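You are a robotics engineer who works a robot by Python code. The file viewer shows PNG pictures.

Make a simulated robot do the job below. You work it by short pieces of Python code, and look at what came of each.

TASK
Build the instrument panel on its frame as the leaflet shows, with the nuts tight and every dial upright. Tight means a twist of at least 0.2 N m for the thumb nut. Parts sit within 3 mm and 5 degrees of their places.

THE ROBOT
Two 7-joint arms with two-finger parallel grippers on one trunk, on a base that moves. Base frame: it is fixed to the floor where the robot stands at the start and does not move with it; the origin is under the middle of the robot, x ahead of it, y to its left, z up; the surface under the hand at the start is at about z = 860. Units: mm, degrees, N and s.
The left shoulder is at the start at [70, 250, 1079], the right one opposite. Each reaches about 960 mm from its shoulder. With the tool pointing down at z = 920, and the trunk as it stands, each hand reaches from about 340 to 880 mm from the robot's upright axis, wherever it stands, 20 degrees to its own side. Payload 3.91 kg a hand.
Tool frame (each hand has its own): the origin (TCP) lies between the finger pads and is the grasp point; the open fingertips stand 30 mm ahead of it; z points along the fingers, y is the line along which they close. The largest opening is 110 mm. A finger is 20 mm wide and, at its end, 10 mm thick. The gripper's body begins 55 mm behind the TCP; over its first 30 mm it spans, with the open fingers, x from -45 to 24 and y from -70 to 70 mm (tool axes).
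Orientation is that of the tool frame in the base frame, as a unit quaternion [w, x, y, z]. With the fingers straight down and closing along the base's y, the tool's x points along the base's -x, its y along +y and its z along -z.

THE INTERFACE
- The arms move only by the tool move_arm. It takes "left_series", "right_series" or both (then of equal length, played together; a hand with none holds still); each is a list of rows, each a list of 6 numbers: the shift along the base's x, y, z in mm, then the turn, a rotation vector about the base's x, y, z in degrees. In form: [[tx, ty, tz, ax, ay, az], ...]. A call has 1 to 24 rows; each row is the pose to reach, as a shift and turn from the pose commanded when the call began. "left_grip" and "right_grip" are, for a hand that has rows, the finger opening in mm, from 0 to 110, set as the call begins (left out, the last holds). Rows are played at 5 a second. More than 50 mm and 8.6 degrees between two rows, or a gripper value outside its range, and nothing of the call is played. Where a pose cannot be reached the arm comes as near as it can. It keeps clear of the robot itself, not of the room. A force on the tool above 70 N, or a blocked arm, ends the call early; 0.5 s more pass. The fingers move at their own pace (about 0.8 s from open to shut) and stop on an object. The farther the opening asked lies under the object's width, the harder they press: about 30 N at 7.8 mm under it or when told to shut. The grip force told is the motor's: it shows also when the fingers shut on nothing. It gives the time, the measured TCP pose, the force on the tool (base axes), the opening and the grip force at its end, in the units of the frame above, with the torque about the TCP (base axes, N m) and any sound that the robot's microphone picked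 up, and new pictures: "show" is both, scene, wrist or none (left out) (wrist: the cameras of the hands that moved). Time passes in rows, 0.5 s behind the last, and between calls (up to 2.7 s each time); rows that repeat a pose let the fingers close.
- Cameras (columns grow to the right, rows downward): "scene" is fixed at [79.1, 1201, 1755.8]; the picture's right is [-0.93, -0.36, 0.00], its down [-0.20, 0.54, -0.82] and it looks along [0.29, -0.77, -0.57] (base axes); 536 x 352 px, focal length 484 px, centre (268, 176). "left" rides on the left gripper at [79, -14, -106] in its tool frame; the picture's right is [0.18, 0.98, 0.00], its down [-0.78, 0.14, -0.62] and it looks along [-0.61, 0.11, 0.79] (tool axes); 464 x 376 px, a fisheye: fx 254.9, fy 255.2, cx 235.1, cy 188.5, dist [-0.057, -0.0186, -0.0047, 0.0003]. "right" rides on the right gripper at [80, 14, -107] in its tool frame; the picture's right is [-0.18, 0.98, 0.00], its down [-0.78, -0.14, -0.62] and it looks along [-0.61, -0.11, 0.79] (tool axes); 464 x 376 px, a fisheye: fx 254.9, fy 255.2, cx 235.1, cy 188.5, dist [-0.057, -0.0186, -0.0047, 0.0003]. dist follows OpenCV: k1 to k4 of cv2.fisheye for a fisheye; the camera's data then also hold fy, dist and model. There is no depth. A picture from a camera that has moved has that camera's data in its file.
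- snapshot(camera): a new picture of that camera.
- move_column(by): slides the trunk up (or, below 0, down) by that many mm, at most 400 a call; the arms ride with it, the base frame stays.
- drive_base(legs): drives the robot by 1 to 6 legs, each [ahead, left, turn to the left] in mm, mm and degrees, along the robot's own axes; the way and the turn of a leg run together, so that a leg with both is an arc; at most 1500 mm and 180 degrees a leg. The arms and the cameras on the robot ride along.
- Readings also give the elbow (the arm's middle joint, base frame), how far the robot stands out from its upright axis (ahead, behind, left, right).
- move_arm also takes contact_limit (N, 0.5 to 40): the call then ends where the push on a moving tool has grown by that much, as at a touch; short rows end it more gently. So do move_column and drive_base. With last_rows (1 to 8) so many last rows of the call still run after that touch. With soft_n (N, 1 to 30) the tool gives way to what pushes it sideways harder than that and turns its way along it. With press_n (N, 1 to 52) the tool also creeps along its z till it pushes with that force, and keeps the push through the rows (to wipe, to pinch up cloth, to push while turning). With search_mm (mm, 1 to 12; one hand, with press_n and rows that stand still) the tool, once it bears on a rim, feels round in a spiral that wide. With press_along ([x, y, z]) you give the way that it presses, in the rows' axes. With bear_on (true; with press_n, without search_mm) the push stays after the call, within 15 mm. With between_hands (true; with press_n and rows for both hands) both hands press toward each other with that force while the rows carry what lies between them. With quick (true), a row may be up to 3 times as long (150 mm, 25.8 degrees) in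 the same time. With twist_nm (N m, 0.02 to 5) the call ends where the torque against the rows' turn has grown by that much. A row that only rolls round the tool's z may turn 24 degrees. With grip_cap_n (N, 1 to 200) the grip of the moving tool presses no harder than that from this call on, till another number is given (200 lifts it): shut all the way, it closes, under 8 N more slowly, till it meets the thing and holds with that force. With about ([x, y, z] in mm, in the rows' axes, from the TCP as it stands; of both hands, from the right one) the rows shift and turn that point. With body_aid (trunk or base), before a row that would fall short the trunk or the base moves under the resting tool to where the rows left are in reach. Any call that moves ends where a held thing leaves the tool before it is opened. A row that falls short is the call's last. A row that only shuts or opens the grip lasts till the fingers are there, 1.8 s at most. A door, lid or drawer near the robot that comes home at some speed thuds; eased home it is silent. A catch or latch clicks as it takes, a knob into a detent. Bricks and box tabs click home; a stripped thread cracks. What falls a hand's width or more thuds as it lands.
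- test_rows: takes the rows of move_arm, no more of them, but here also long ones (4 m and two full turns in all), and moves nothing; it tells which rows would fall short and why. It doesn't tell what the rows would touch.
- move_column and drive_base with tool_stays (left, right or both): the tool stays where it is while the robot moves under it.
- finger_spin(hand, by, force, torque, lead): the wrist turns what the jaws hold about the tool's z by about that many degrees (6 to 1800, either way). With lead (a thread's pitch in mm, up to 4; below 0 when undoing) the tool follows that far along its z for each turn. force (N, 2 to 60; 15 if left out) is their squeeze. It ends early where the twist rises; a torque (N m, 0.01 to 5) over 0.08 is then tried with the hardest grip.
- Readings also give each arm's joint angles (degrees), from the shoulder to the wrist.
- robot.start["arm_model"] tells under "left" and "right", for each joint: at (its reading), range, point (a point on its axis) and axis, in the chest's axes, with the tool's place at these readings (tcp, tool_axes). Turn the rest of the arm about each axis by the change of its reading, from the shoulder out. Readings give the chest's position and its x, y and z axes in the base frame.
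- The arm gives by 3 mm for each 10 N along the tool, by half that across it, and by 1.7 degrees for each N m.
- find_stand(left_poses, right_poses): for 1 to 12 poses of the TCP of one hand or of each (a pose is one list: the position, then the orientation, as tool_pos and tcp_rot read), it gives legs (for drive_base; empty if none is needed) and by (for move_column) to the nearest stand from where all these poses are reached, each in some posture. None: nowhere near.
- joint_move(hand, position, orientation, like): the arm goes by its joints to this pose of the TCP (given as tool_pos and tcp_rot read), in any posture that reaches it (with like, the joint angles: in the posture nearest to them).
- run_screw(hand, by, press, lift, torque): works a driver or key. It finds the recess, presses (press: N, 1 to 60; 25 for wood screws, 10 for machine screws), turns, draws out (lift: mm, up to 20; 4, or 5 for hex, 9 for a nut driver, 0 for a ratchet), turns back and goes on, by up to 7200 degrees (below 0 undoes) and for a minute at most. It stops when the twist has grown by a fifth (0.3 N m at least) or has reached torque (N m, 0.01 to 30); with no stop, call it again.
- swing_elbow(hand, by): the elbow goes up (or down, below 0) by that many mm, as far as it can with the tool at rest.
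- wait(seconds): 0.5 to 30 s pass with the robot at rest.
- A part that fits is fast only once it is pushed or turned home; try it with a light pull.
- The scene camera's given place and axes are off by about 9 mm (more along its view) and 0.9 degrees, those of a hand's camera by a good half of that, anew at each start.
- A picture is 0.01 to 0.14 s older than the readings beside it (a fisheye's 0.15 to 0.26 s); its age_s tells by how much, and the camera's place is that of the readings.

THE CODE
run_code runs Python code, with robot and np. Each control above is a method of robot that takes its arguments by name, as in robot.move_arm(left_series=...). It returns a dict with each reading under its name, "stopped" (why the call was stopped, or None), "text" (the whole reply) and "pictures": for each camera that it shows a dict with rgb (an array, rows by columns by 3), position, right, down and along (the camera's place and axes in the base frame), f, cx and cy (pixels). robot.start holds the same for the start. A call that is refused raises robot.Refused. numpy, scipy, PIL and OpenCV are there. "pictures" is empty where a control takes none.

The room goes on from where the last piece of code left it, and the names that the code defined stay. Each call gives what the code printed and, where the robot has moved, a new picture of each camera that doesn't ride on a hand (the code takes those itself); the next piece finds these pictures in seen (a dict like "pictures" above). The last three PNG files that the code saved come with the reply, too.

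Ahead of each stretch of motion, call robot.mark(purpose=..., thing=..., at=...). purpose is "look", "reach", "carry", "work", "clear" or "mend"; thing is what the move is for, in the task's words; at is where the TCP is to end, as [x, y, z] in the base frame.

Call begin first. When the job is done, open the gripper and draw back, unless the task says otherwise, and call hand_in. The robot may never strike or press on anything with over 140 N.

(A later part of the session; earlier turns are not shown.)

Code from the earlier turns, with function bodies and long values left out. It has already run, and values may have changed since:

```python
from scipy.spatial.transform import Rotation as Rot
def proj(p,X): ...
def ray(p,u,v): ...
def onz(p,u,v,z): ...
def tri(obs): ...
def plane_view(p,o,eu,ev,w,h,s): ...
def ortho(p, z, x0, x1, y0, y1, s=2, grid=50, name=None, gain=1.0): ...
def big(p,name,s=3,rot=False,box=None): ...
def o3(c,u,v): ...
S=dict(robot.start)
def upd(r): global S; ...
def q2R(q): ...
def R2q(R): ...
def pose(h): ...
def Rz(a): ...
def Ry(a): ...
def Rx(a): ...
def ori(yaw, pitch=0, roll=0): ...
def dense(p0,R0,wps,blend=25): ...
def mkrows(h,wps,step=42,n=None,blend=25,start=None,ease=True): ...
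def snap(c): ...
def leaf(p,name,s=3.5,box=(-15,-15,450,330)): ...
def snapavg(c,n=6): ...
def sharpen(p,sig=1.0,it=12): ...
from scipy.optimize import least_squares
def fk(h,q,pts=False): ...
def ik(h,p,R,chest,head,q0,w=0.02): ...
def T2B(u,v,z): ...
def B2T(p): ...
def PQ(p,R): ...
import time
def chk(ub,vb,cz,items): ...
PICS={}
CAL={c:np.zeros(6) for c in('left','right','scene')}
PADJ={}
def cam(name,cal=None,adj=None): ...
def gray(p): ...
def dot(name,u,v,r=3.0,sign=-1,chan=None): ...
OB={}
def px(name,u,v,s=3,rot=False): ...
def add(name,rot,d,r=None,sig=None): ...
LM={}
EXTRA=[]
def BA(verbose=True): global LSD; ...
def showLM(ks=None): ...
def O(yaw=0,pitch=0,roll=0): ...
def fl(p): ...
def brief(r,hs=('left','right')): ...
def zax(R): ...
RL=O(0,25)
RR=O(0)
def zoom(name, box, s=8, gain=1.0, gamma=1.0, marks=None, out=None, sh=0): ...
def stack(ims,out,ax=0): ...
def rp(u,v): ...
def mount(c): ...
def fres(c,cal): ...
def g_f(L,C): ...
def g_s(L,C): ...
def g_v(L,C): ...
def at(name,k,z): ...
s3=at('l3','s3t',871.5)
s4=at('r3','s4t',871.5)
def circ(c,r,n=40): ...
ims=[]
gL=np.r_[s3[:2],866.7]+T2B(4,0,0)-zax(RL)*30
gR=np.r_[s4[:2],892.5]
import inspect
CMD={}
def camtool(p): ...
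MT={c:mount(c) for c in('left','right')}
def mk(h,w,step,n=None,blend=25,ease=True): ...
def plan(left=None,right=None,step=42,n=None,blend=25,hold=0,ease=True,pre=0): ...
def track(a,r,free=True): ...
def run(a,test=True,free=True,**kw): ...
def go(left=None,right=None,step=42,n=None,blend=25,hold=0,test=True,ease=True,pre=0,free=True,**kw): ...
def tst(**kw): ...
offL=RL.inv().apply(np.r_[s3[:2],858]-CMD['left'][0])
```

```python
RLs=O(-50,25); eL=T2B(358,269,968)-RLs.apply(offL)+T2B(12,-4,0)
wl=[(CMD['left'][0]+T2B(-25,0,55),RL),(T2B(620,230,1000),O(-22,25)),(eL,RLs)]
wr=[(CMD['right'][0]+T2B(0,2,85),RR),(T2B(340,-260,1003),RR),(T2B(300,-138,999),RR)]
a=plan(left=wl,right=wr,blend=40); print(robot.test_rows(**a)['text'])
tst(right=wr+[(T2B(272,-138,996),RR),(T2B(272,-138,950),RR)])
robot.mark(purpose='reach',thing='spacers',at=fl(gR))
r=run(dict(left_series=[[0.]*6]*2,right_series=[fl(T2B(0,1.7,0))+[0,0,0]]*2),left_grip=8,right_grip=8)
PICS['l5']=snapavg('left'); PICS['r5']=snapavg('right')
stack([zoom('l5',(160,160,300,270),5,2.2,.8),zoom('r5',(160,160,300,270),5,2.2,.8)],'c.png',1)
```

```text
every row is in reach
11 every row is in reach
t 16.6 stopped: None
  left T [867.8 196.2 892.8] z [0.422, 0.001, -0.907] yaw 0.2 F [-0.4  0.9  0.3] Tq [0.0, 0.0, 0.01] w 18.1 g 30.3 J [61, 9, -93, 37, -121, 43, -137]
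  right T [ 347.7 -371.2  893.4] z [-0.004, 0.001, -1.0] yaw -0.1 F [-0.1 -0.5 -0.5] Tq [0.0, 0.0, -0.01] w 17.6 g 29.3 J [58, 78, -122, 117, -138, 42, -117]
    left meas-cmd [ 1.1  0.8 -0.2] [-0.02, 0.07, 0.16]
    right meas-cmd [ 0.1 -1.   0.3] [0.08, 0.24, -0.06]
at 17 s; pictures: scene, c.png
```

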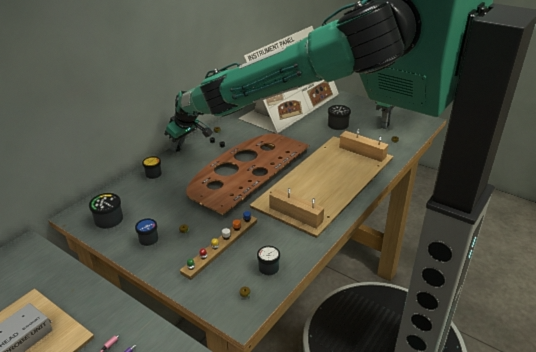

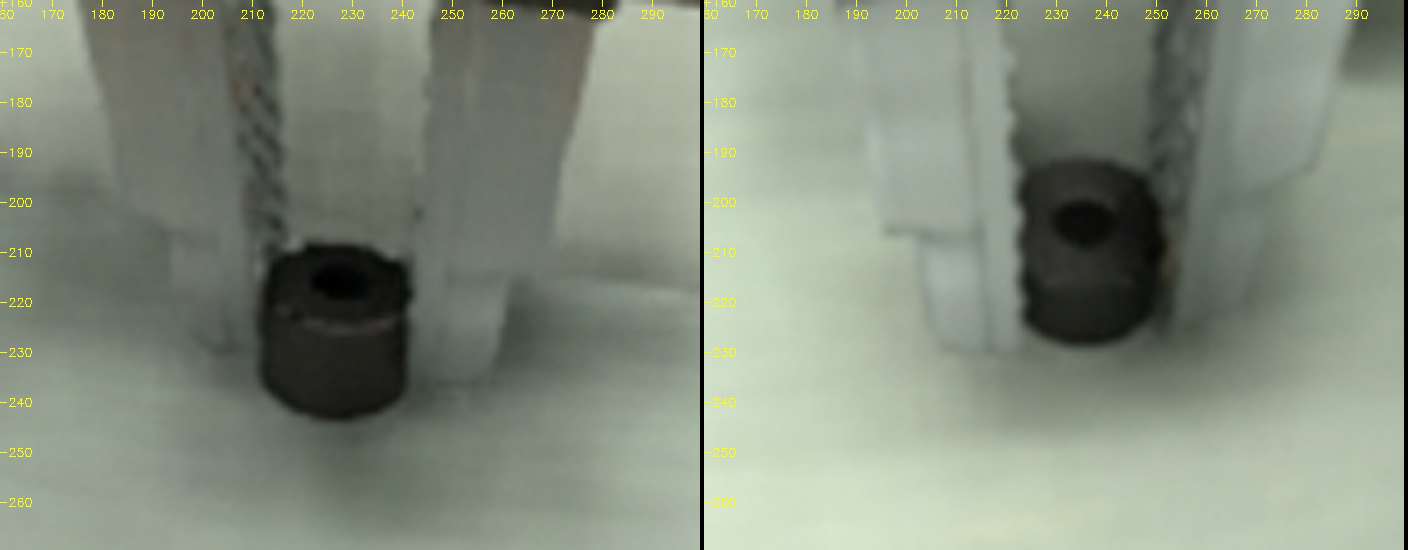

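```python
robot.mark(purpose='carry',thing='spacers',at=fl(T2B(272,-138,955)))
r=go(left=wl,right=wr,blend=40)
PICS['l6']=snapavg('left'); PICS['r6']=snapavg('right')
big(PICS['l6'],'b.png',3,rot=True); big(PICS['r6'],'c.png',3,rot=True)
```

```text
t 20.4 stopped: None
  left T [ 361.6  273.  1004.4] z [0.274, -0.324, -0.905] yaw -50.0 F [ 0.2 -0.3  0.2] Tq [0.01, -0.02, 0.02] w 18.1 g 30.0 J [53, 68, -112, 140, -165, 51, -134]
  right T [ 301.2 -137.   998.7] z [0.001, 0.004, -1.0] yaw 0.4 F [0.3 0.2 1.1] Tq [0.0, 0.03, 0.02] w 17.6 g 29.3 J [56, 52, -115, 142, -146, 79, -80]
    left meas-cmd [-2.8  1.6  1.4] [-0.01, -0.18, -0.04]
    right meas-cmd [ 1.2  1.  -0.3] [0.24, -0.08, 0.41]
at 20 s; pictures: scene, b.png, c.png
```

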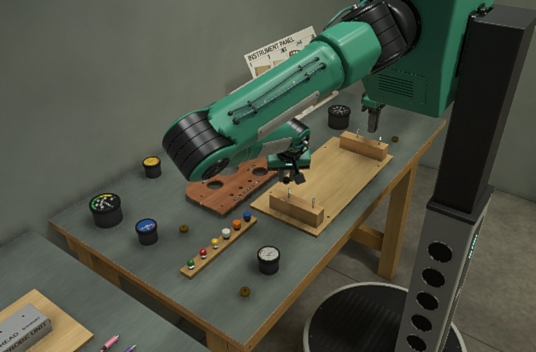

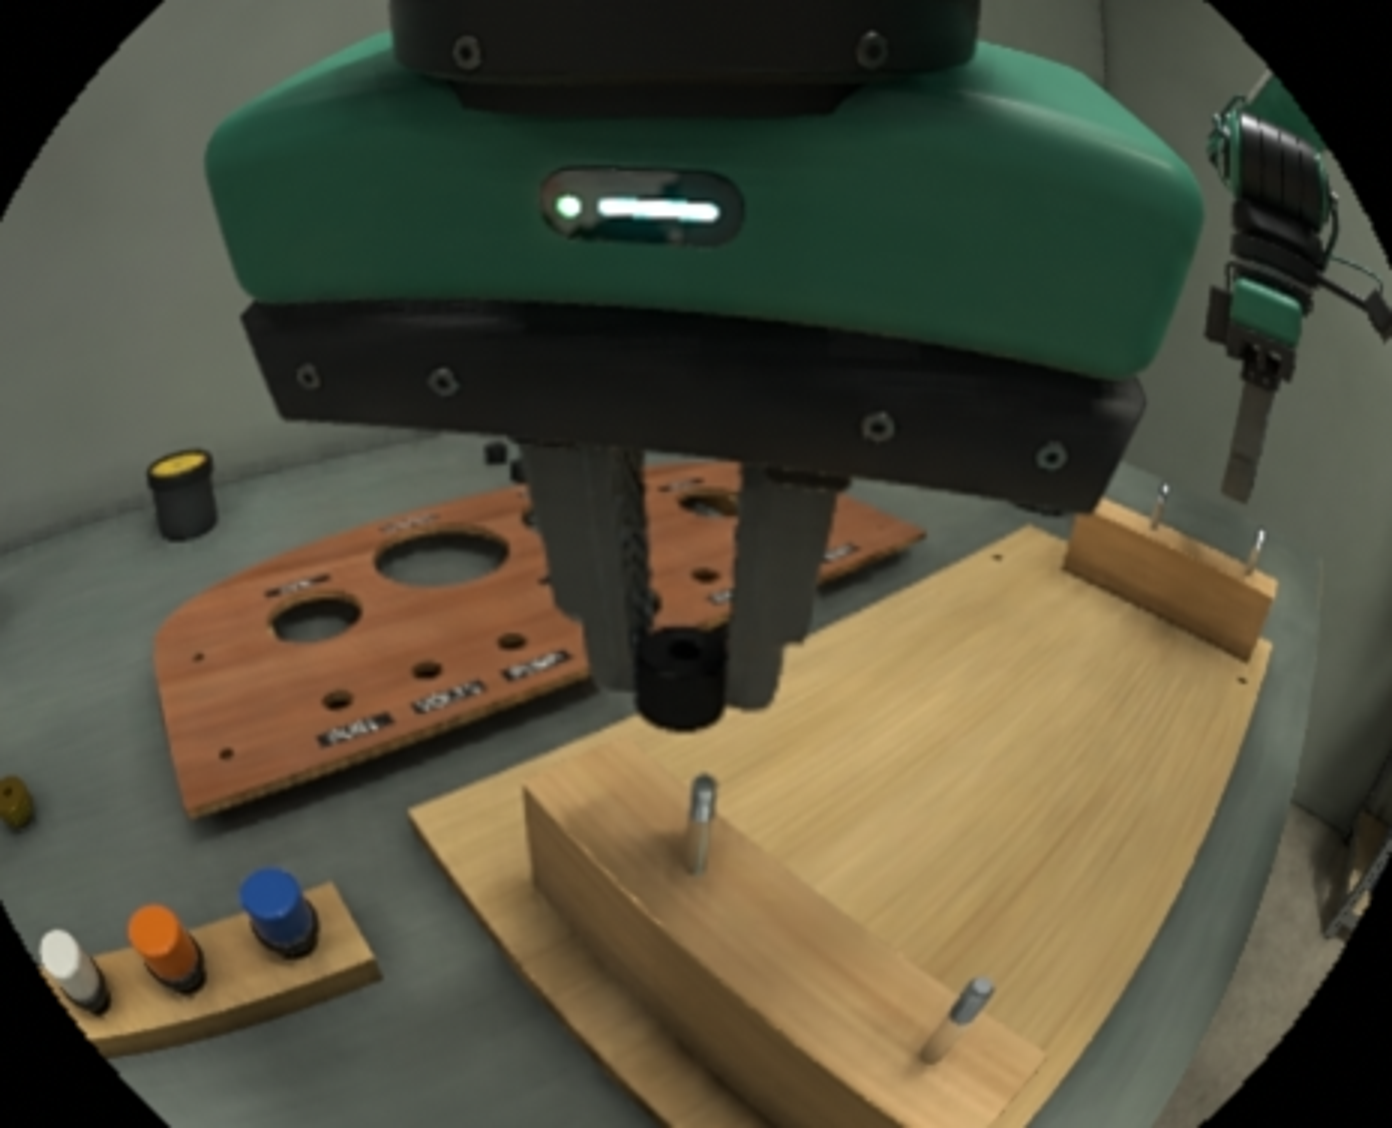

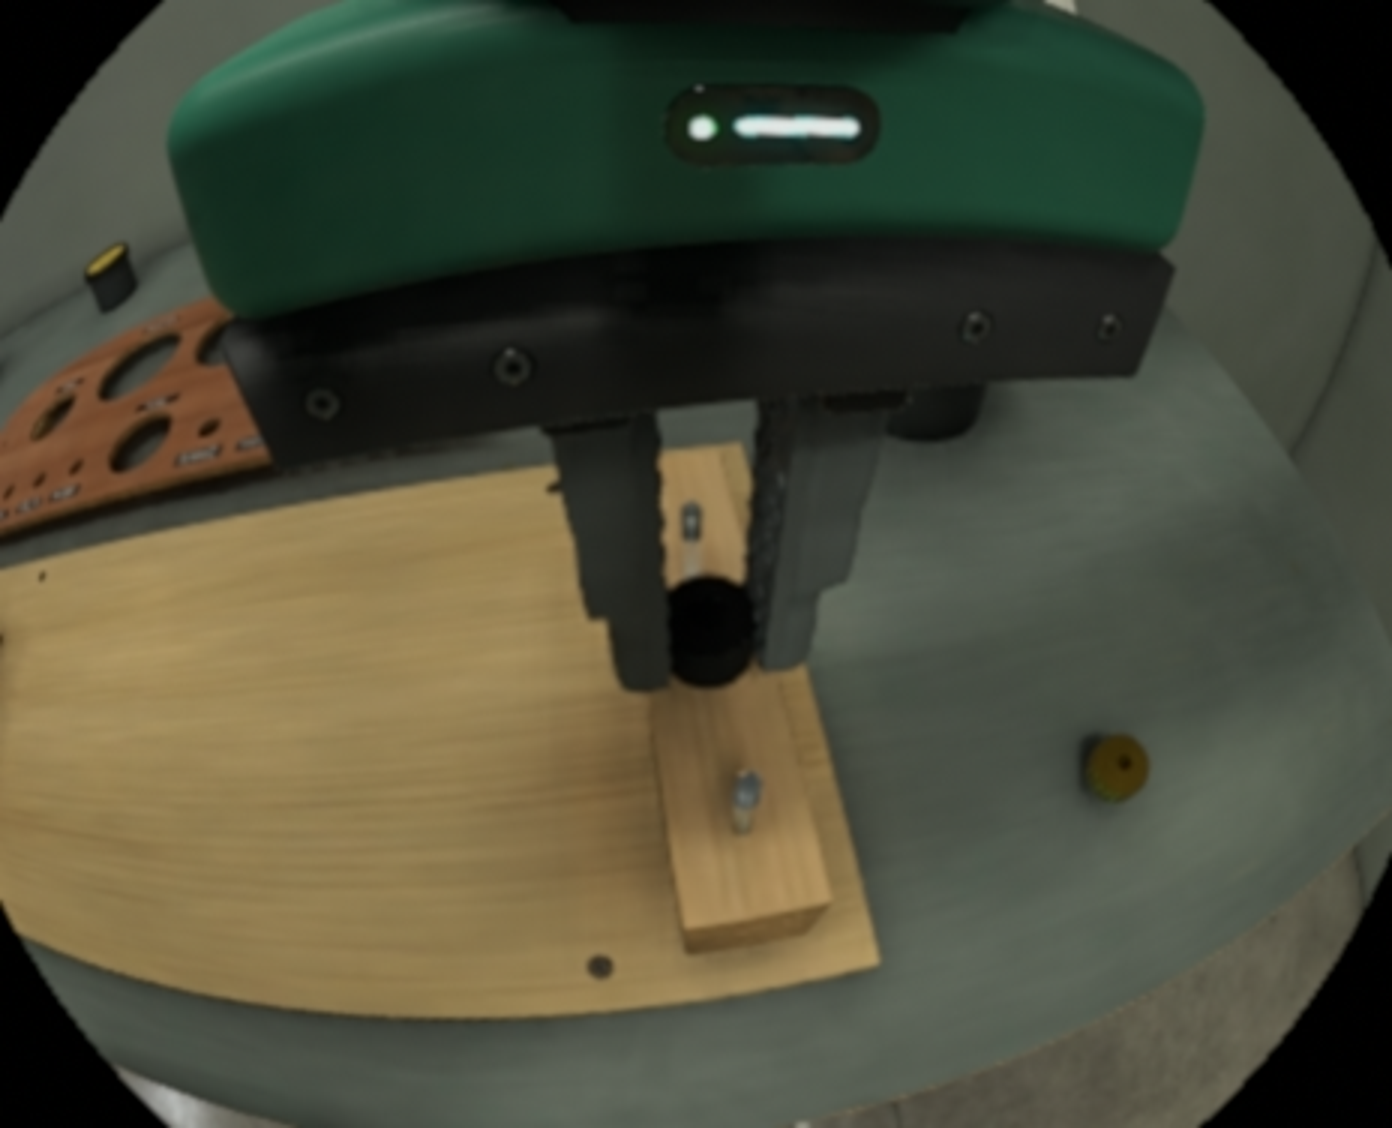

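```python
stack([zoom('l6',(205,200,260,300),9,1.4,.8),zoom('l6',(295,310,345,365),9,1.4,.8),zoom('l6',(375,150,435,200),9,1.3,.9)],'a.png',1)
stack([zoom('r6',(210,160,270,290),9,1.6,.7,sh=.9),zoom('l0',(180,310,230,360),9,1,1),zoom('r0',(0,280,50,330),9,1.3,1)],'b.png',1)
```

```text
at 20 s; pictures: a.png, b.png
```

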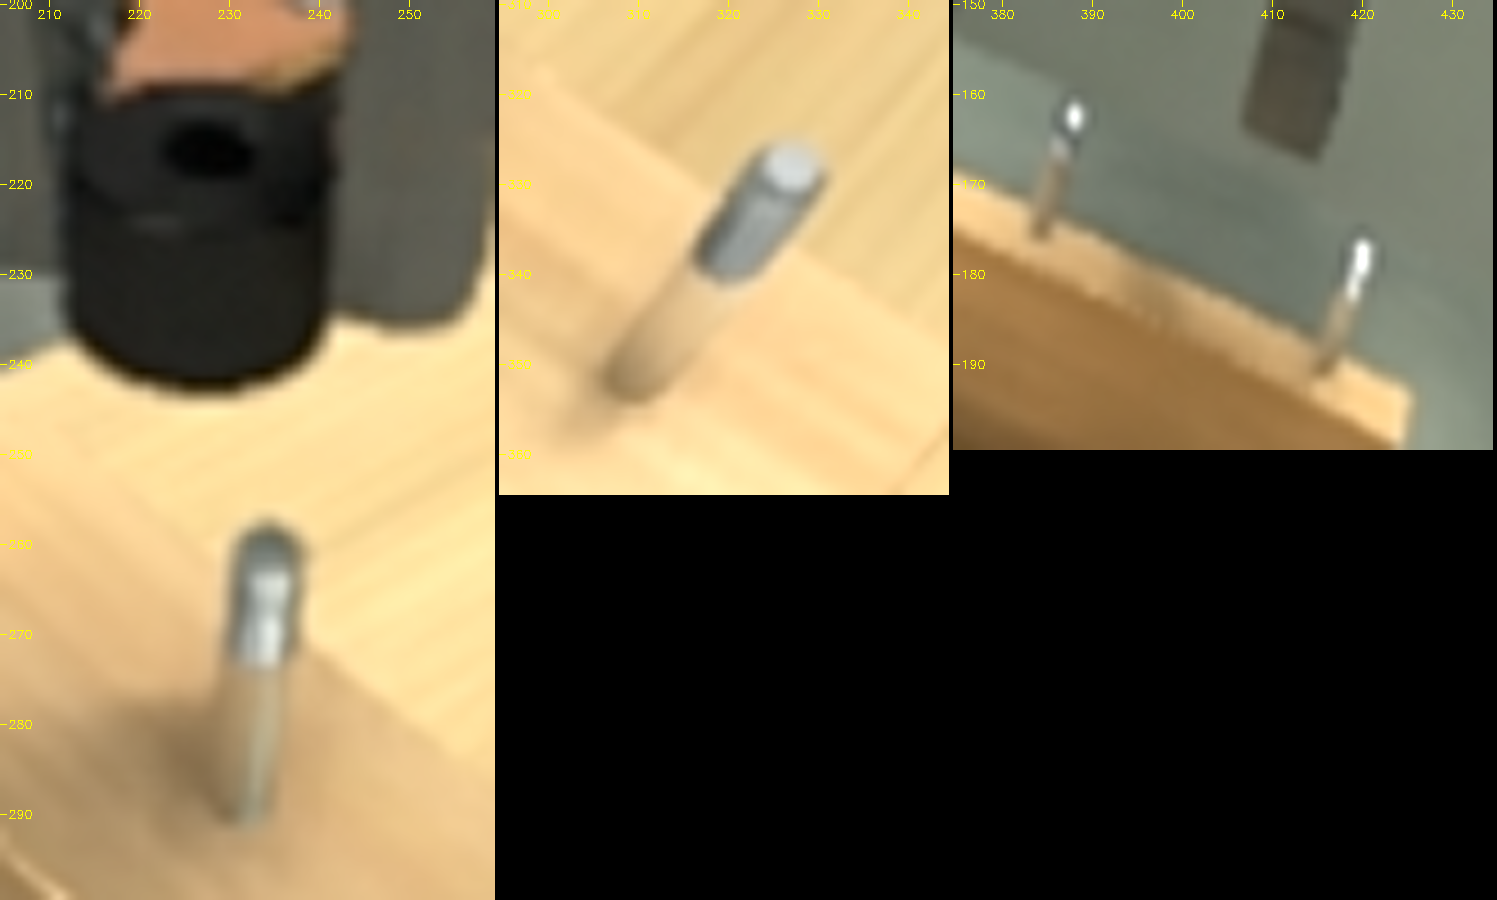

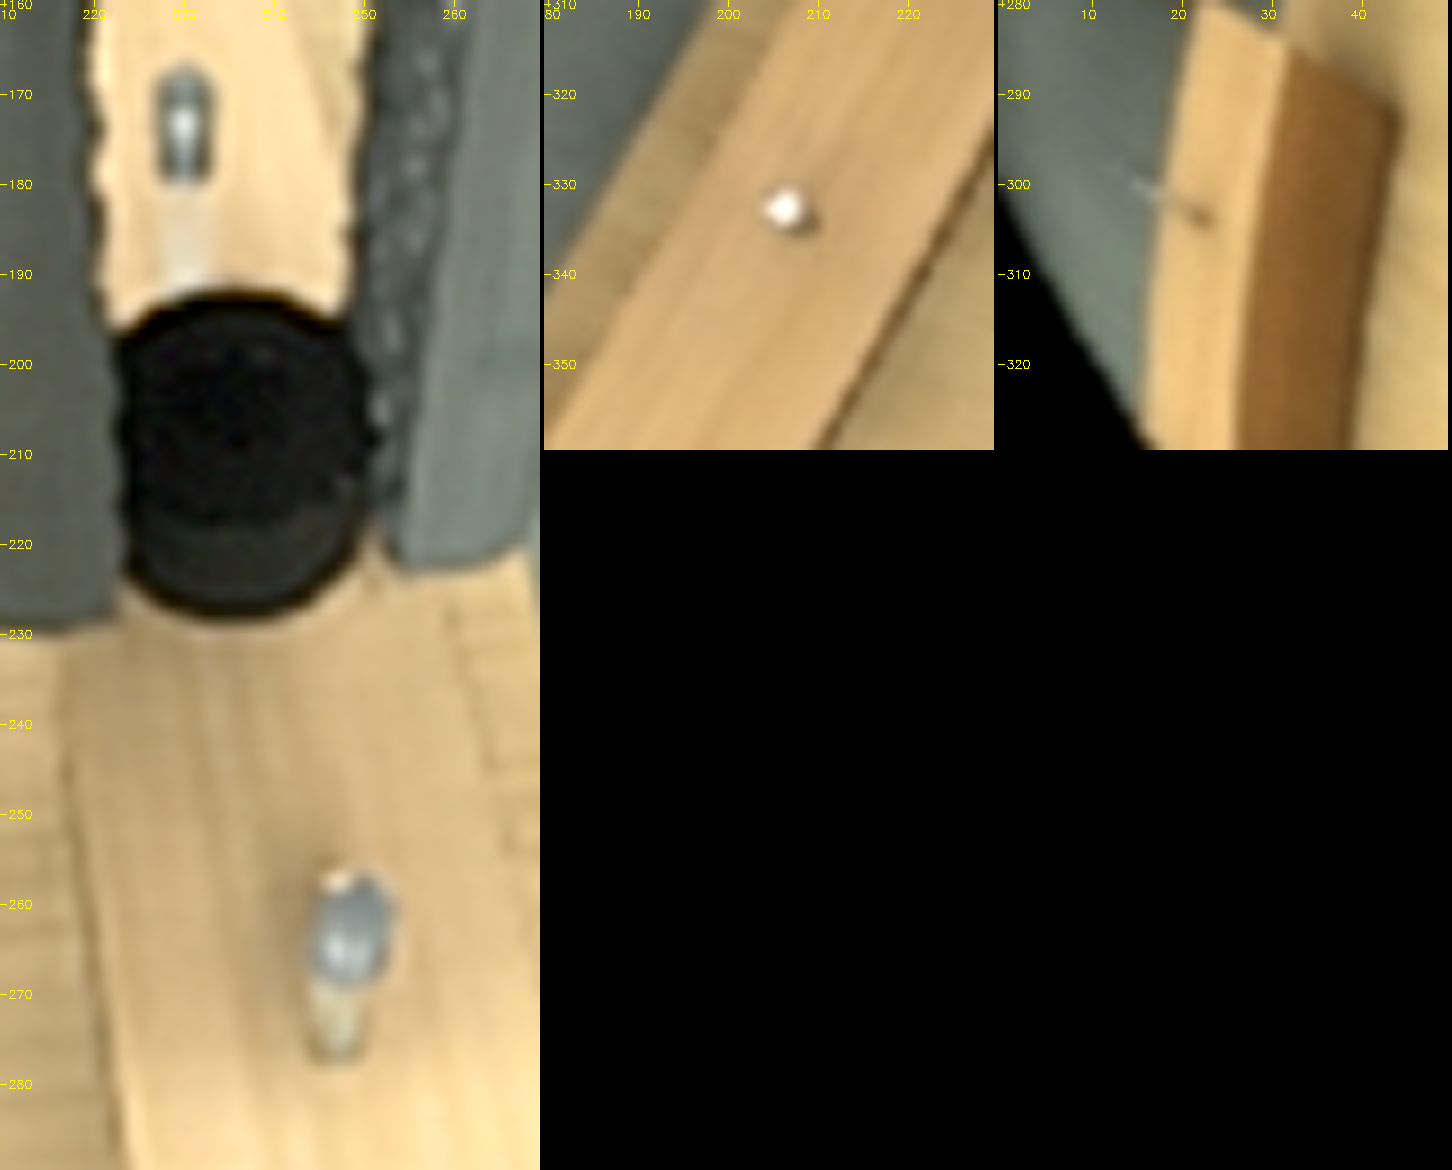

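```python
src=inspect.getsource(BA) if False else None
PSIG=np.array([.55,.55,.55,.06,.06,.06])
def BA(verbose=True,only=None):
    cnt={}
    for (n,k) in OB: cnt.setdefault(k,[]).append(n)
    ks=[k for k in cnt if len(cnt[k])>=2]; ns=sorted({n for n,k in OB if k in ks and PICS[n]['cam']!='scene'})
    for k in ks:
        if k not in LM: LM[k]=tri([(cam(n),*OB[(n,k)][:2]) for n in cnt[k]])[0]
    cs=['left','right','scene']; alln=sorted({n for n,k in OB if k in ks})
    x0=np.r_[np.concatenate([CAL[c] for c in cs]),np.concatenate([PADJ.get(n,np.zeros(6)) for n in ns]),np.concatenate([LM[k] for k in ks])]
    ki={k:i for i,k in enumerate(ks)}; o=18+6*len(ns)
    by={n:[k for k in ks if (n,k) in OB] for n in alln}
    arr={n:np.array([OB[(n,k)] for k in by[n]]) for n in alln}; idx={n:[ki[k] for k in by[n]] for n in alln}
    cache={}
    def f(x,det=False):
        L=x[o:].reshape(-1,3); res=[]; D={}
        for n in alln:
            ci=cs.index(PICS[n]['cam']); a=x[18+6*ns.index(n):24+6*ns.index(n)] if n in ns else np.zeros(6)
            key=(n,x[6*ci:6*ci+6].tobytes(),a.tobytes(),L[idx[n]].tobytes())
            if key not in cache: cache[key]=proj(cam(n,x[6*ci:6*ci+6],a),L[idx[n]])-arr[n][:,:2]
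            e=cache[key]; D[n]=e
            e=(e/arr[n][:,2:]).ravel(); res.append(np.sign(e)*np.sqrt(2*4*(np.sqrt(1+e*e/4)-1)))
        res.append(x[:18]/np.array([4,4,5,.4,.4,.4]*2+[6,6,8,.7,.7,.7]))
        res.append(x[18:o]/np.tile(PSIG,len(ns)))
        key=x[:12].tobytes()
        C={c:x[6*i:6*i+6] for i,c in enumerate(cs)}
        if key not in cache: cache[key]=np.r_[g_f(None,C),g_s(None,C)]
        res.append(cache[key]); LL={k:L[i] for k,i in ki.items()}
        for g in EXTRA: res.append(np.atleast_1d(g(LL,C)))
        return D if det else np.concatenate(res)
    s=least_squares(f,x0,x_scale='jac',max_nfev=12); x=s.x
    C=np.linalg.inv(s.jac.T@s.jac); sd=np.sqrt(np.diag(C))
    for i,c in enumerate(cs): CAL[c]=x[6*i:6*i+6].copy()
    for i,n in enumerate(ns): PADJ[n]=x[18+6*i:24+6*i].copy()
    for k,i in ki.items(): LM[k]=x[o+3*i:o+3*i+3].copy()
    global LSD; LSD={k:sd[o+3*i:o+3*i+3] for k,i in ki.items()}
    if verbose:
        for i,c in enumerate(cs): print(c,np.round(CAL[c],2).tolist(),'sd',np.round(sd[6*i:6*i+6],2).tolist())
        D=f(x,True)
        for n in alln:
            if only and n not in only: continue
            e=np.hypot(*D[n].T); print(n,len(e),'rms %.2f'%np.sqrt((e**2).mean()),'worst',by[n][e.argmax()],'%.2f'%e.max(),np.round(PADJ.get(n,[]),2).tolist())
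def addn(name,d,sig=.35):
    for k,(u,v) in d.items(): OB[(name,k)]=(*(rp(u,v) if PICS[name]['cam']!='scene' else (u,v)),sig)
addn('l6',dict(tLf=(234.5,260.0),fLf=(231.5,289.3),tLn=(326.9,327.9),fLn=(309.3,351.7),tRf=(388.4,160.8),fRf=(384.1,175.8),tRn=(420.5,176.0),fRn=(415.5,191.1)),.4)
addn('r6',dict(tRf=(230.0,169.2),tRn=(249.1,259.9),fRn=(246.8,274.3)),.4)
addn('l0',dict(tLf=(206.2,332.6)))
addn('s2',dict(tLf=(288.7,188.5),fLf=(288.4,196.7),tLn=(313.1,198.5),fLn=(312.4,207),tRf=(357.9,128.8),fRf=(356.7,136.8),tRn=(379.9,136.4),fRn=(378.4,143.5)),.4)
add('l6',True,dict(hLf=(198,657),hLn=(226,753),bRf=(997,557),bRn=(1242,680)),3.3,.3)
add('l6',True,dict(a1=(338,699),a2=(427,669),a3=(511,640),a5=(705,574)),6.5,.4)
add('l6',True,dict(cTL=(409,810),cTR=(1031,526),pBL=(191,806),pBR=(925,533),s2=(496,452),cBR=(1271,645)))
add('l6',True,dict(n2=(8,792)),2.5,.5)
add('r6',True,dict(bRn=(600,966),n4t=(1124,762)),5.5); add('r6',True,dict(bLf=(42,576)),2.8,.3)
add('r6',True,dict(a4=(209,428),a3=(76,467),a2=(39,480)),4.5,.4)
add('r6',True,dict(cBR=(881,964),cTR=(741,443)))
add('r3',True,dict(cBR=(178,1100))); add('s2',False,dict(cBR=(1179,468)))
def g_st(L,C):
    o=[]; K=('Lf','Ln','Rf','Rn')
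    for k in K:
        o+=list((L['t'+k][:2]-L['f'+k][:2])/.1)
        if k!='Lf': o+=[(L['t'+k][2]-L['tLf'][2])/.1,(L['f'+k][2]-L['fLf'][2])/.1,(L['h'+k][2]-L['hLf'][2])/.2,(L['b'+k][2]-L['bLf'][2])/.1]
    for p in 'th':
        a,b,c,d=[L[p+k][:2] for k in K]; o+=list((a-b-c+d)/.1)+[(a-b)@(a-c)/410/.1]
    o+=[(np.linalg.norm(L['tLf']-L['tLn'])-np.linalg.norm(L['hLf']-L['hLn']))/.1,(np.linalg.norm(L['tLf']-L['tRf'])-np.linalg.norm(L['hLf']-L['hRf']))/.1]
    o+=[(L['a%d'%i][2]-L['hLf'][2])/.4 for i in range(1,7)]
    return np.array(o)
EXTRA[:]=[g_v,g_st]
MT={c:mount(c) for c in('left','right')}
t=time.time(); BA(); print(time.time()-t); showLM([p+k for p in 'tfhb' for k in('Lf','Ln','Rf','Rn')]+['s1t','s2t','n4t','lfBL'])
```

```text
left [-0.05, 0.04, -11.2, -0.64, -0.04, 0.32] sd [0.13, 0.26, 0.49, 0.07, 0.06, 0.05]
right [2.61, -4.75, -2.61, -0.2, 0.61, -0.16] sd [0.13, 0.28, 0.48, 0.09, 0.06, 0.05]
scene [2.63, 4.11, 5.77, 0.12, -0.27, 0.47] sd [2.68, 2.97, 2.63, 0.11, 0.1, 0.09]
l0 20 rms 0.34 worst pBL 0.82 [-0.41, 0.04, 0.08, -0.01, 0.04, 0.03]
l2 25 rms 0.33 worst pBL 0.78 [0.68, -0.29, -0.28, -0.01, -0.04, -0.07]
l3 6 rms 0.16 worst s3 0.27 [-0.51, -0.32, -0.09, -0.01, 0.01, -0.01]
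l6 23 rms 4.06 worst a5 19.38 [-0.09, 0.44, 0.27, 0.01, -0.0, 0.04]
r0 21 rms 0.39 worst lfBR 0.85 [0.33, 0.08, 0.63, -0.0, -0.04, 0.01]
r1 5 rms 0.38 worst s3 0.66 [-0.12, 0.22, -0.24, 0.0, 0.01, 0.02]
r2 2 rms 0.28 worst lfTR 0.36 [0.07, 0.12, -0.14, 0.01, 0.0, 0.01]
r3 11 rms 0.44 worst cBR 0.98 [0.17, -0.39, 0.18, 0.01, -0.02, -0.05]
r6 11 rms 0.35 worst cBR 0.74 [-0.11, 0.11, -0.37, -0.01, 0.02, 0.0]
s2 37 rms 0.42 worst lfBL 1.15 []
0.5380239486694336
tLf [358.2 268.  951.3] [0.5 0.4 0.6]
tLn [278.4 268.7 951.3] [0.5 0.4 0.6]
tRf [ 354.8 -142.6  951.3] [0.5 0.5 0.6]
tRn [ 275.1 -141.9  951.3] [0.5 0.5 0.6]
fLf [358.1 268.  919.5] [0.5 0.4 0.7]
fLn [278.5 268.7 919.5] [0.5 0.4 0.7]
fRf [ 354.8 -142.6  919.5] [0.5 0.5 0.7]
fRn [ 275.1 -141.9  919.5] [0.5 0.5 0.7]
hLf [603.9 365.8 877.8] [0.6 0.5 0.6]
hLn [524.2 366.4 877.8] [0.6 0.5 0.6]
hRf [601.  -44.8 877.8] [0.6 0.4 0.6]
hRn [521.2 -44.2 877.7] [0.5 0.4 0.6]
bLf [453.4 221.9 869.3] [0.5 0.4 0.7]
bLn [253.1 223.7 869.3] [0.8 1.  0.7]
bRf [450.9 -98.3 869.3] [0.5 0.5 0.7]
bRn [250.4 -96.7 869.3] [0.5 0.5 0.7]
s1t [763.9  85.1 870.5] [0.7 0.9 1.4]
s2t [812.   82.9 871.3] [0.8 0.8 1.1]
n4t [ 276.3 -291.9  873.6] [0.5 0.5 0.8]
lfBL [651.  -97.9 862.1] [1.2 1.  1.5]
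at 20 s; pictures: none, as the robot has not moved
```

```python
OB[('l6','a6')]=OB.pop(('l6','a5'))
BA(False); showLM(['tLf','tLn','tRf','tRn'])
ZT=859.5
def tooltrue(n):
    q=cam(n); m=cam(MT[q['cam']]); A=np.array([q['right'],q['down'],q['along']]).T; Am=np.array([m['right'],m['down'],m['along']]).T
    R=Rot.from_matrix(A@Am.T); return q['position']-R.apply(m['position']),R
ims=[]; INH={}
for h,n in(('left','l5'),('right','r5')):
    uv=dot(n,*(rp(227.7,216.3) if h=='left' else rp(235.5,204)),6.5); print(463-uv[0],375-uv[1])
    c=onz(cam(n),*uv,ZT+12); t,R=tooltrue(n); t2=(t+CMD[h][0]*0+PICS[n]['tool'][0])/2
    INH[h]=(R.inv().apply(c-[0,0,12]-t),R.inv().apply([0,0,1])); print(h,B2T(c),B2T(t),B2T(PICS[n]['tool'][0]),INH[h])
    n=n[0]+'6'; t,R=tooltrue(n); b=t+R.apply(INH[h][0]); c=b+[0,0,12]
    print('now',B2T(b),B2T(t),B2T(pose(h)[0]),B2T(CMD[h][0]))
    ims.append(zoom(n,(200,185,265,250),11,2.6,.7,[proj(cam(n),circ(c,10)),proj(cam(n),circ(c,3.6)),proj(cam(n),circ(b,10))]))
stack(ims,'a.png',1)
```

```text
tLf [358.2 268.  951.3] [0.5 0.4 0.6]
tLn [278.4 268.7 951.3] [0.5 0.4 0.6]
tRf [ 354.8 -142.6  951.3] [0.5 0.5 0.6]
tRn [ 275.1 -141.9  951.3] [0.5 0.5 0.6]
227.74197298525226 215.5195933021527
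left [875.8 195.9 871.5] [866.7 195.4 892.8] [867.8 196.2 892.8] (array([ 5.8,  0.5, 34. ]), array([-0.4, -0. , -0.9]))
now [368.9 267.7 970.1] [ 362.6  274.4 1003.5] [ 361.6  273.  1004.4] [ 363.5  271.9 1003.4]
236.08203718948678 204.31011775224482
right [ 348.5 -371.2  871.5] [ 347.9 -370.3  892.7] [ 347.7 -371.2  893.4] (array([-0.8, -0.9, 33.2]), array([ 0.,  0., -1.]))
now [ 301.9 -137.5  966.1] [ 301.1 -136.8  999.3] [ 301.2 -137.   998.7] [ 300.4 -137.7  998.9]
at 20 s; pictures: a.png
```

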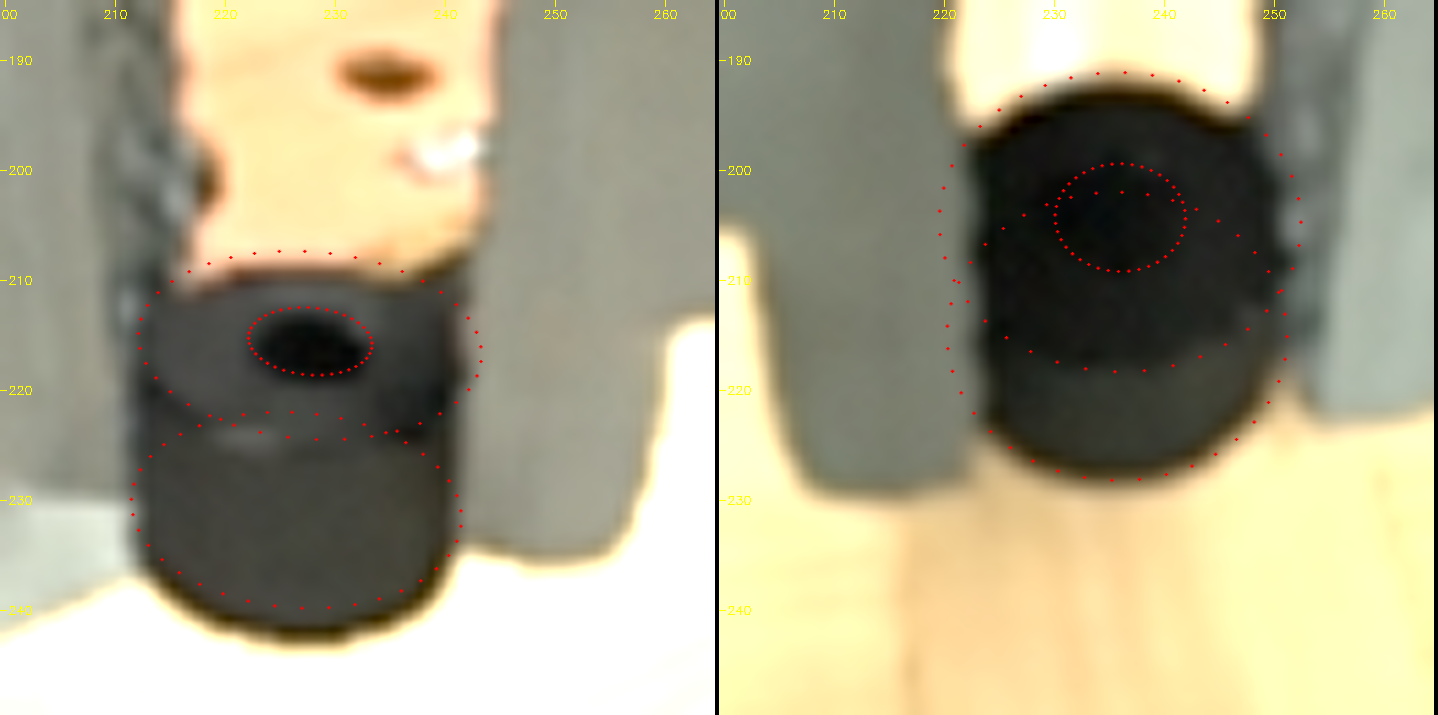

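```python
from scipy.ndimage import map_coordinates, gaussian_filter1d
from scipy.spatial import ConvexHull
def hull(uv): return uv[ConvexHull(uv).vertices]
def sdist(poly,pts):
    a=poly; b=np.roll(poly,-1,0); e=b-a; n=np.c_[e[:,1],-e[:,0]]; n/=np.linalg.norm(n,axis=1)[:,None]+1e-12
    return ((pts[:,None,:]-a[None])*n[None]).sum(2).max(1)
def resample(poly,n):
    q=np.r_[poly,poly[:1]]; s=np.r_[0,np.cumsum(np.linalg.norm(np.diff(q,axis=0),axis=1))]; t=np.linspace(0,s[-1],n,endpoint=False)
    X=np.c_[np.interp(t,s,q[:,0]),np.interp(t,s,q[:,1])]; T=np.roll(X,-1,0)-np.roll(X,1,0); N=np.c_[T[:,1],-T[:,0]]; N/=np.linalg.norm(N,axis=1)[:,None]
    return X,N
def edges(name,poly,w=3.5,n=60,sign=1,chan=None,mn=2.0):
    p=PICS[name]; g=gray(p) if chan is None else p.get('f32',p['rgb'].astype(np.float32))@np.array(chan,np.float32)
    X,N=resample(poly,n); t=np.arange(-w-1,w+1.01,.1); out=[]
    for x,nn in zip(X,N):
        q=x+t[:,None]*nn
        if q[:,0].min()<1 or q[:,1].min()<1 or q[:,0].max()>g.shape[1]-2 or q[:,1].max()>g.shape[0]-2: continue
        v=map_coordinates(g,[q[:,1],q[:,0]],order=1); d=gaussian_filter1d(v,6,order=1,mode='nearest')*10
        d=np.abs(d) if sign==0 else sign*d
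        i=10+np.argmax(d[10:-10])
        if d[i]>mn and 10<i<len(t)-11: out.append(q[i])
    return np.array(out)
def cyl(q,b,r,h,ax=(0,0,1)): return hull(proj(q,np.r_[circ(b,r,48),circ(np.asarray(b)+h*np.asarray(ax),r,48)]))
b3=np.r_[s3[:2],859]; b4=np.r_[s4[:2],859]
E={n:edges(n,cyl(cam(n),b,10,13)) for n,b in(('l3',b3),('l4',b3),('r3',b4),('r4',b4))}
for ztab in(857,859.5,862):
    def f(x): return np.concatenate([sdist(cyl(cam(n),np.r_[x[2+2*i:4+2*i],ztab],x[0],x[1]),E[n]) for i,n in enumerate(E)])
    s=least_squares(f,np.r_[10,13,b3[:2],b3[:2],b4[:2],b4[:2]],loss='soft_l1',f_scale=.3)
    print(ztab,np.round(s.x[:2],2).tolist(),[B2T(np.r_[s.x[2+2*i:4+2*i],0])[:2] for i in range(4)],np.sqrt(np.mean(s.fun**2)))
```

```text
857 [9.9, 14.2] [array([875.6, 195.3]), array([875.4, 194.8]), array([ 348.6, -371. ]), array([ 347.3, -369.9])] 0.2094773530669062
859.5 [9.75, 13.84] [array([873.1, 195. ]), array([872.2, 194.4]), array([ 347.7, -370.8]), array([ 345.9, -369.6])] 0.18211457883950097
862 [9.6, 13.49] [array([870.5, 194.8]), array([869., 194.]), array([ 346.7, -370.6]), array([ 344.5, -369.3])] 0.177983166579471
at 20 s; pictures: none, as the robot has not moved
```

```python
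ZT=858.5
for h,n in(('left','l5'),('right','r5')):
    uv=dot(n,*(rp(227.7,216.3) if h=='left' else rp(235.5,204)),6.5)
    if h=='left': uv=rp(227.8,216.1)
    c=onz(cam(n),*uv,ZT+13.8); t,R=tooltrue(n)
    INH[h]=(R.inv().apply(c-[0,0,13.8]-t),R.inv().apply([0,0,1])); print(h,INH[h])
def sync(h,n):
    t,R=tooltrue(n); CMD[h]=(t,R)
sync('left','l6'); sync('right','r6')
CMD['left']=(CMD['left'][0]+T2B(1.0,-1.0,-.5),CMD['left'][1])
def tcp_for(h,b,R): return np.asarray(b)-R.apply(INH[h][0])
RLs=O(-62,25)
eL=tcp_for('left',LM['tLf']+[0,0,5],RLs); eR=tcp_for('right',LM['tRn']+[0,0,5],RR)
r=go(left=[(eL,RLs)],right=[(eR,RR)],step=22,hold=1)
PICS['l7']=snapavg('left'); PICS['r7']=snapavg('right'); PICS['s7']=snapavg('scene')
def chkins(h,n,stud,r=10,H=14,box=(195,180,275,290)):
    t,R=tooltrue(n); b=t+R.apply(INH[h][0]); print(h,'bottom-stud',B2T(b-LM[stud]))
    return zoom(n,box,8,1.8,.7,[proj(cam(n),circ(b+[0,0,H],r)),proj(cam(n),circ(b,r)),proj(cam(n),circ(LM[stud],2.6,12)),proj(cam(n),circ(LM['f'+stud[1:]],2.6,12))])
stack([chkins('left','l7','tLf'),chkins('right','r7','tRn')],'a.png',1)
big(PICS['l7'],'b.png',3,rot=True)
```

```text
left (array([ 8. ,  0.2, 34.2]), array([-0.4, -0. , -0.9]))
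right (array([-0.2, -0.8, 34.2]), array([ 0.,  0., -1.]))
t 21.8 stopped: None
  left T [354.8 272.8 991.9] z [0.199, -0.374, -0.906] yaw -62.0 F [0.2 0.1 0. ] Tq [0.01, 0.01, 0.01] w 18.1 g 30.8 J [56, 68, -116, 138, -160, 44, -148]
  right T [ 273.7 -142.   989.7] z [0.004, -0.003, -1.0] yaw -0.1 F [-0.2 -0.6  0. ] Tq [0.03, -0.0, 0.02] w 17.6 g 29.2 J [52, 53, -117, 143, -152, 80, -77]
    left meas-cmd [ 0.2 -1.5  1.3] [-0.05, -0.05, -0.02]
    right meas-cmd [-1.1 -0.9 -0.8] [-0.2, -0.26, -0.06]
left bottom-stud [-0.6 -0.9  6.2]
right bottom-stud [-0.9 -1.2  4.5]
at 22 s; pictures: scene, a.png, b.png
```

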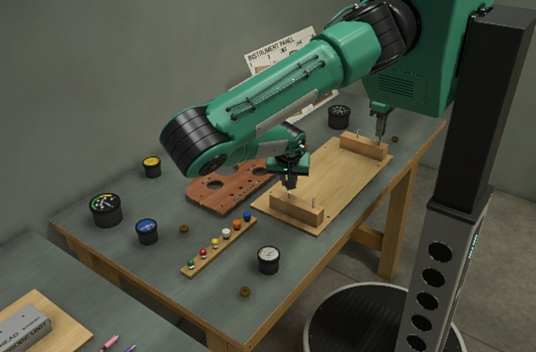

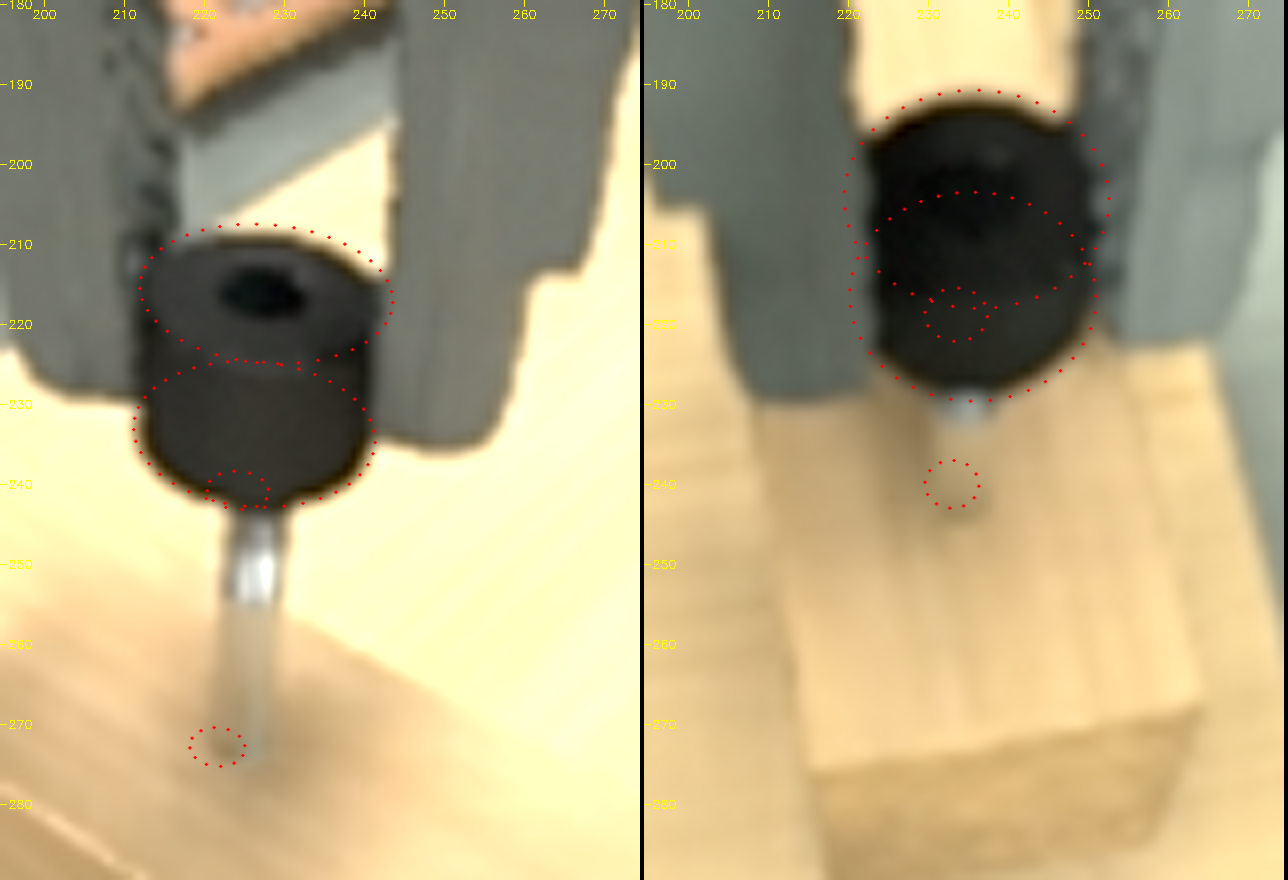

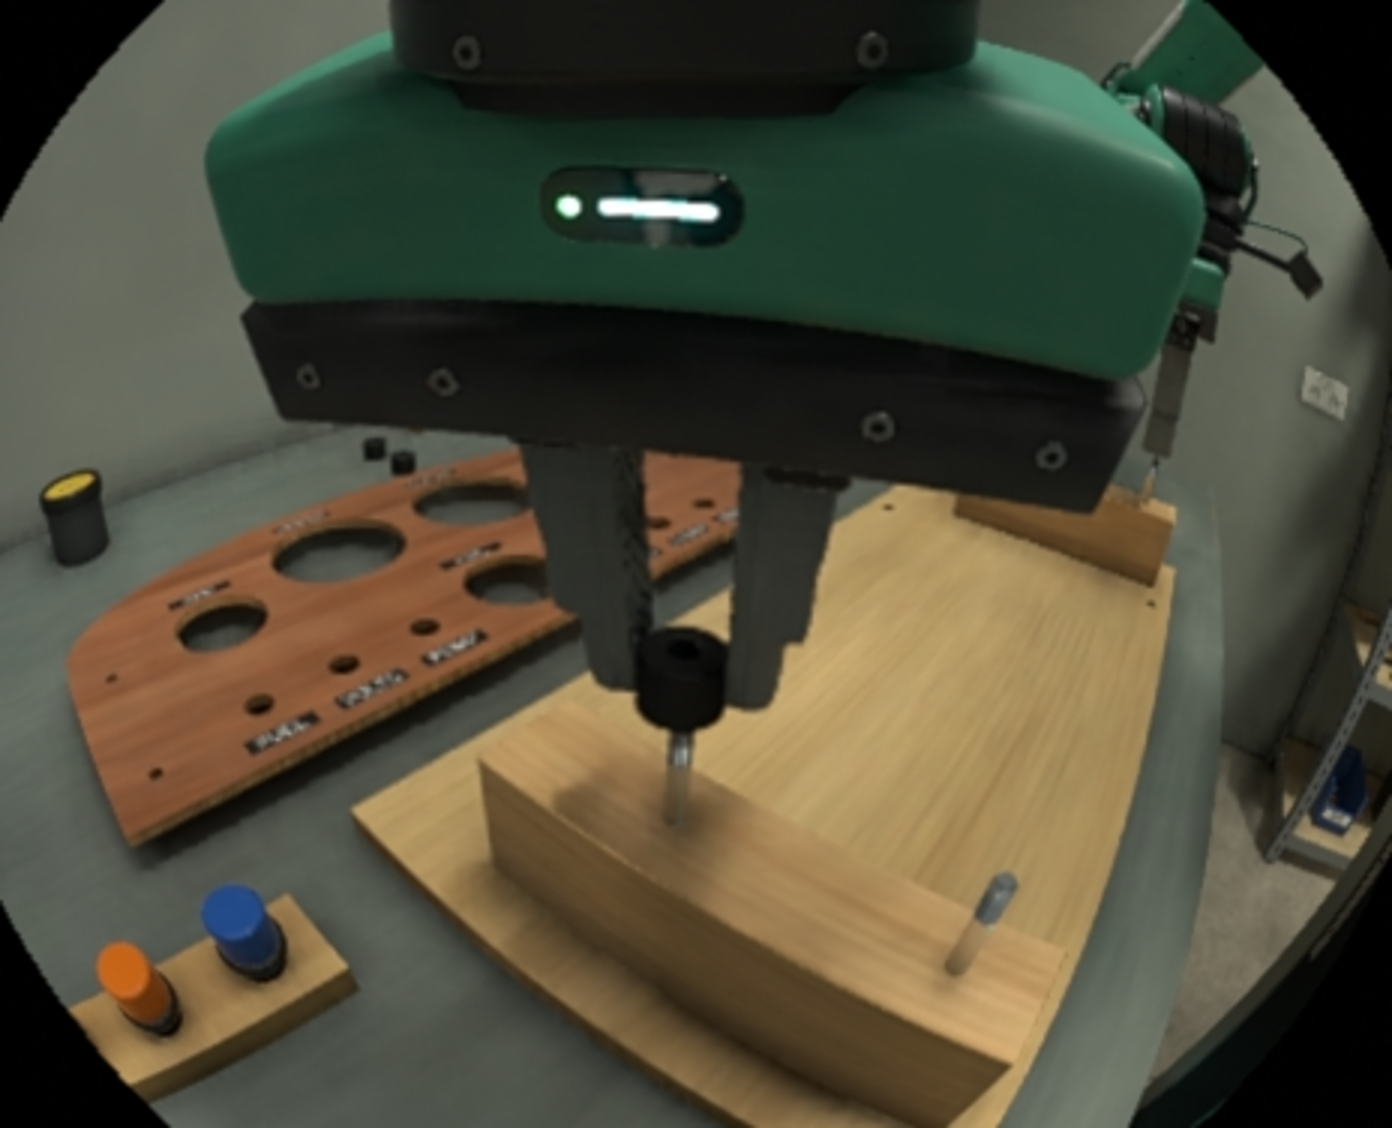

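```python
DOTR={**{'h'+k:3.3 for k in('Lf','Ln','Rf','Rn')},**{'b'+k:3.8 for k in('Lf','Ln','Rf','Rn')},**{'a%d'%i:7.5 for i in range(1,7)},'n4t':3,'n2':3,'n3':3}
def occluded(n,X,w):
    t,R=tooltrue(n); c=R.inv().apply(cam(n)['position']-t); x=R.inv().apply(X-t)
    s=np.linspace(0,1,300)[:,None]; p=c+(x-c)*s
    body=(p[:,2]<-52)&(p[:,0]<27)&(np.abs(p[:,1])<62)
    fing=(p[:,2]>-56)&(p[:,2]<37)&(np.abs(p[:,0])<14)&(np.abs(p[:,1])<w/2+19)&((np.abs(p[:,1])>w/2-3)|(w<35))
    return bool((body|fing).any())
def auto(n,skip=(),w=None,tol=3.0):
    q=cam(n); w=w or S[q['cam']+'_width']; got=[]
    for k,rad in DOTR.items():
        if k in skip or k not in LM: continue
        uv=proj(q,LM[k]); d=LM[k]-q['position']; D=np.linalg.norm(d)
        if not(5<uv[0]<458 and 5<uv[1]<370) or np.hypot(uv[0]-235,uv[1]-188)>245 or occluded(n,LM[k],w) or -d[2]/D<.3: continue
        rr=max(2.6,rad*255/D*1.25+1); b=dot(n,*uv,rr)
        if b is None or np.hypot(*(np.array(b)-uv))>tol: continue
        g=gray(PICS[n]); cen=map_coordinates(g,[[b[1]],[b[0]]],order=1)[0]; a=np.linspace(0,6.28,16); ring=map_coordinates(g,[b[1]+1.2*rr*np.sin(a),b[0]+1.2*rr*np.cos(a)],order=1)
        if cen>.85*np.median(ring) or (ring.min()<.6*np.median(ring) and k[0]!='n'): continue
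        OB[(n,k)]=(*b,.25 if k[0]!='a' else .35); got.append(k)
    print(n,got)
auto('l7'); auto('r7')
stack([zoom('l7',(305,280,350,335),9,1,1),zoom('l7',(205,235,250,290),9,1,1),zoom('r7',(215,215,260,270),9,1.3,1,sh=.9)],'a.png',1)
big(PICS['r7'],'b.png',3,rot=True)
```

```text
l7 ['hLf', 'hLn', 'bRn', 'a1', 'a2', 'a3']
r7 ['bLf', 'bRn', 'a2', 'a3', 'n4t']
at 22 s; pictures: a.png, b.png
```

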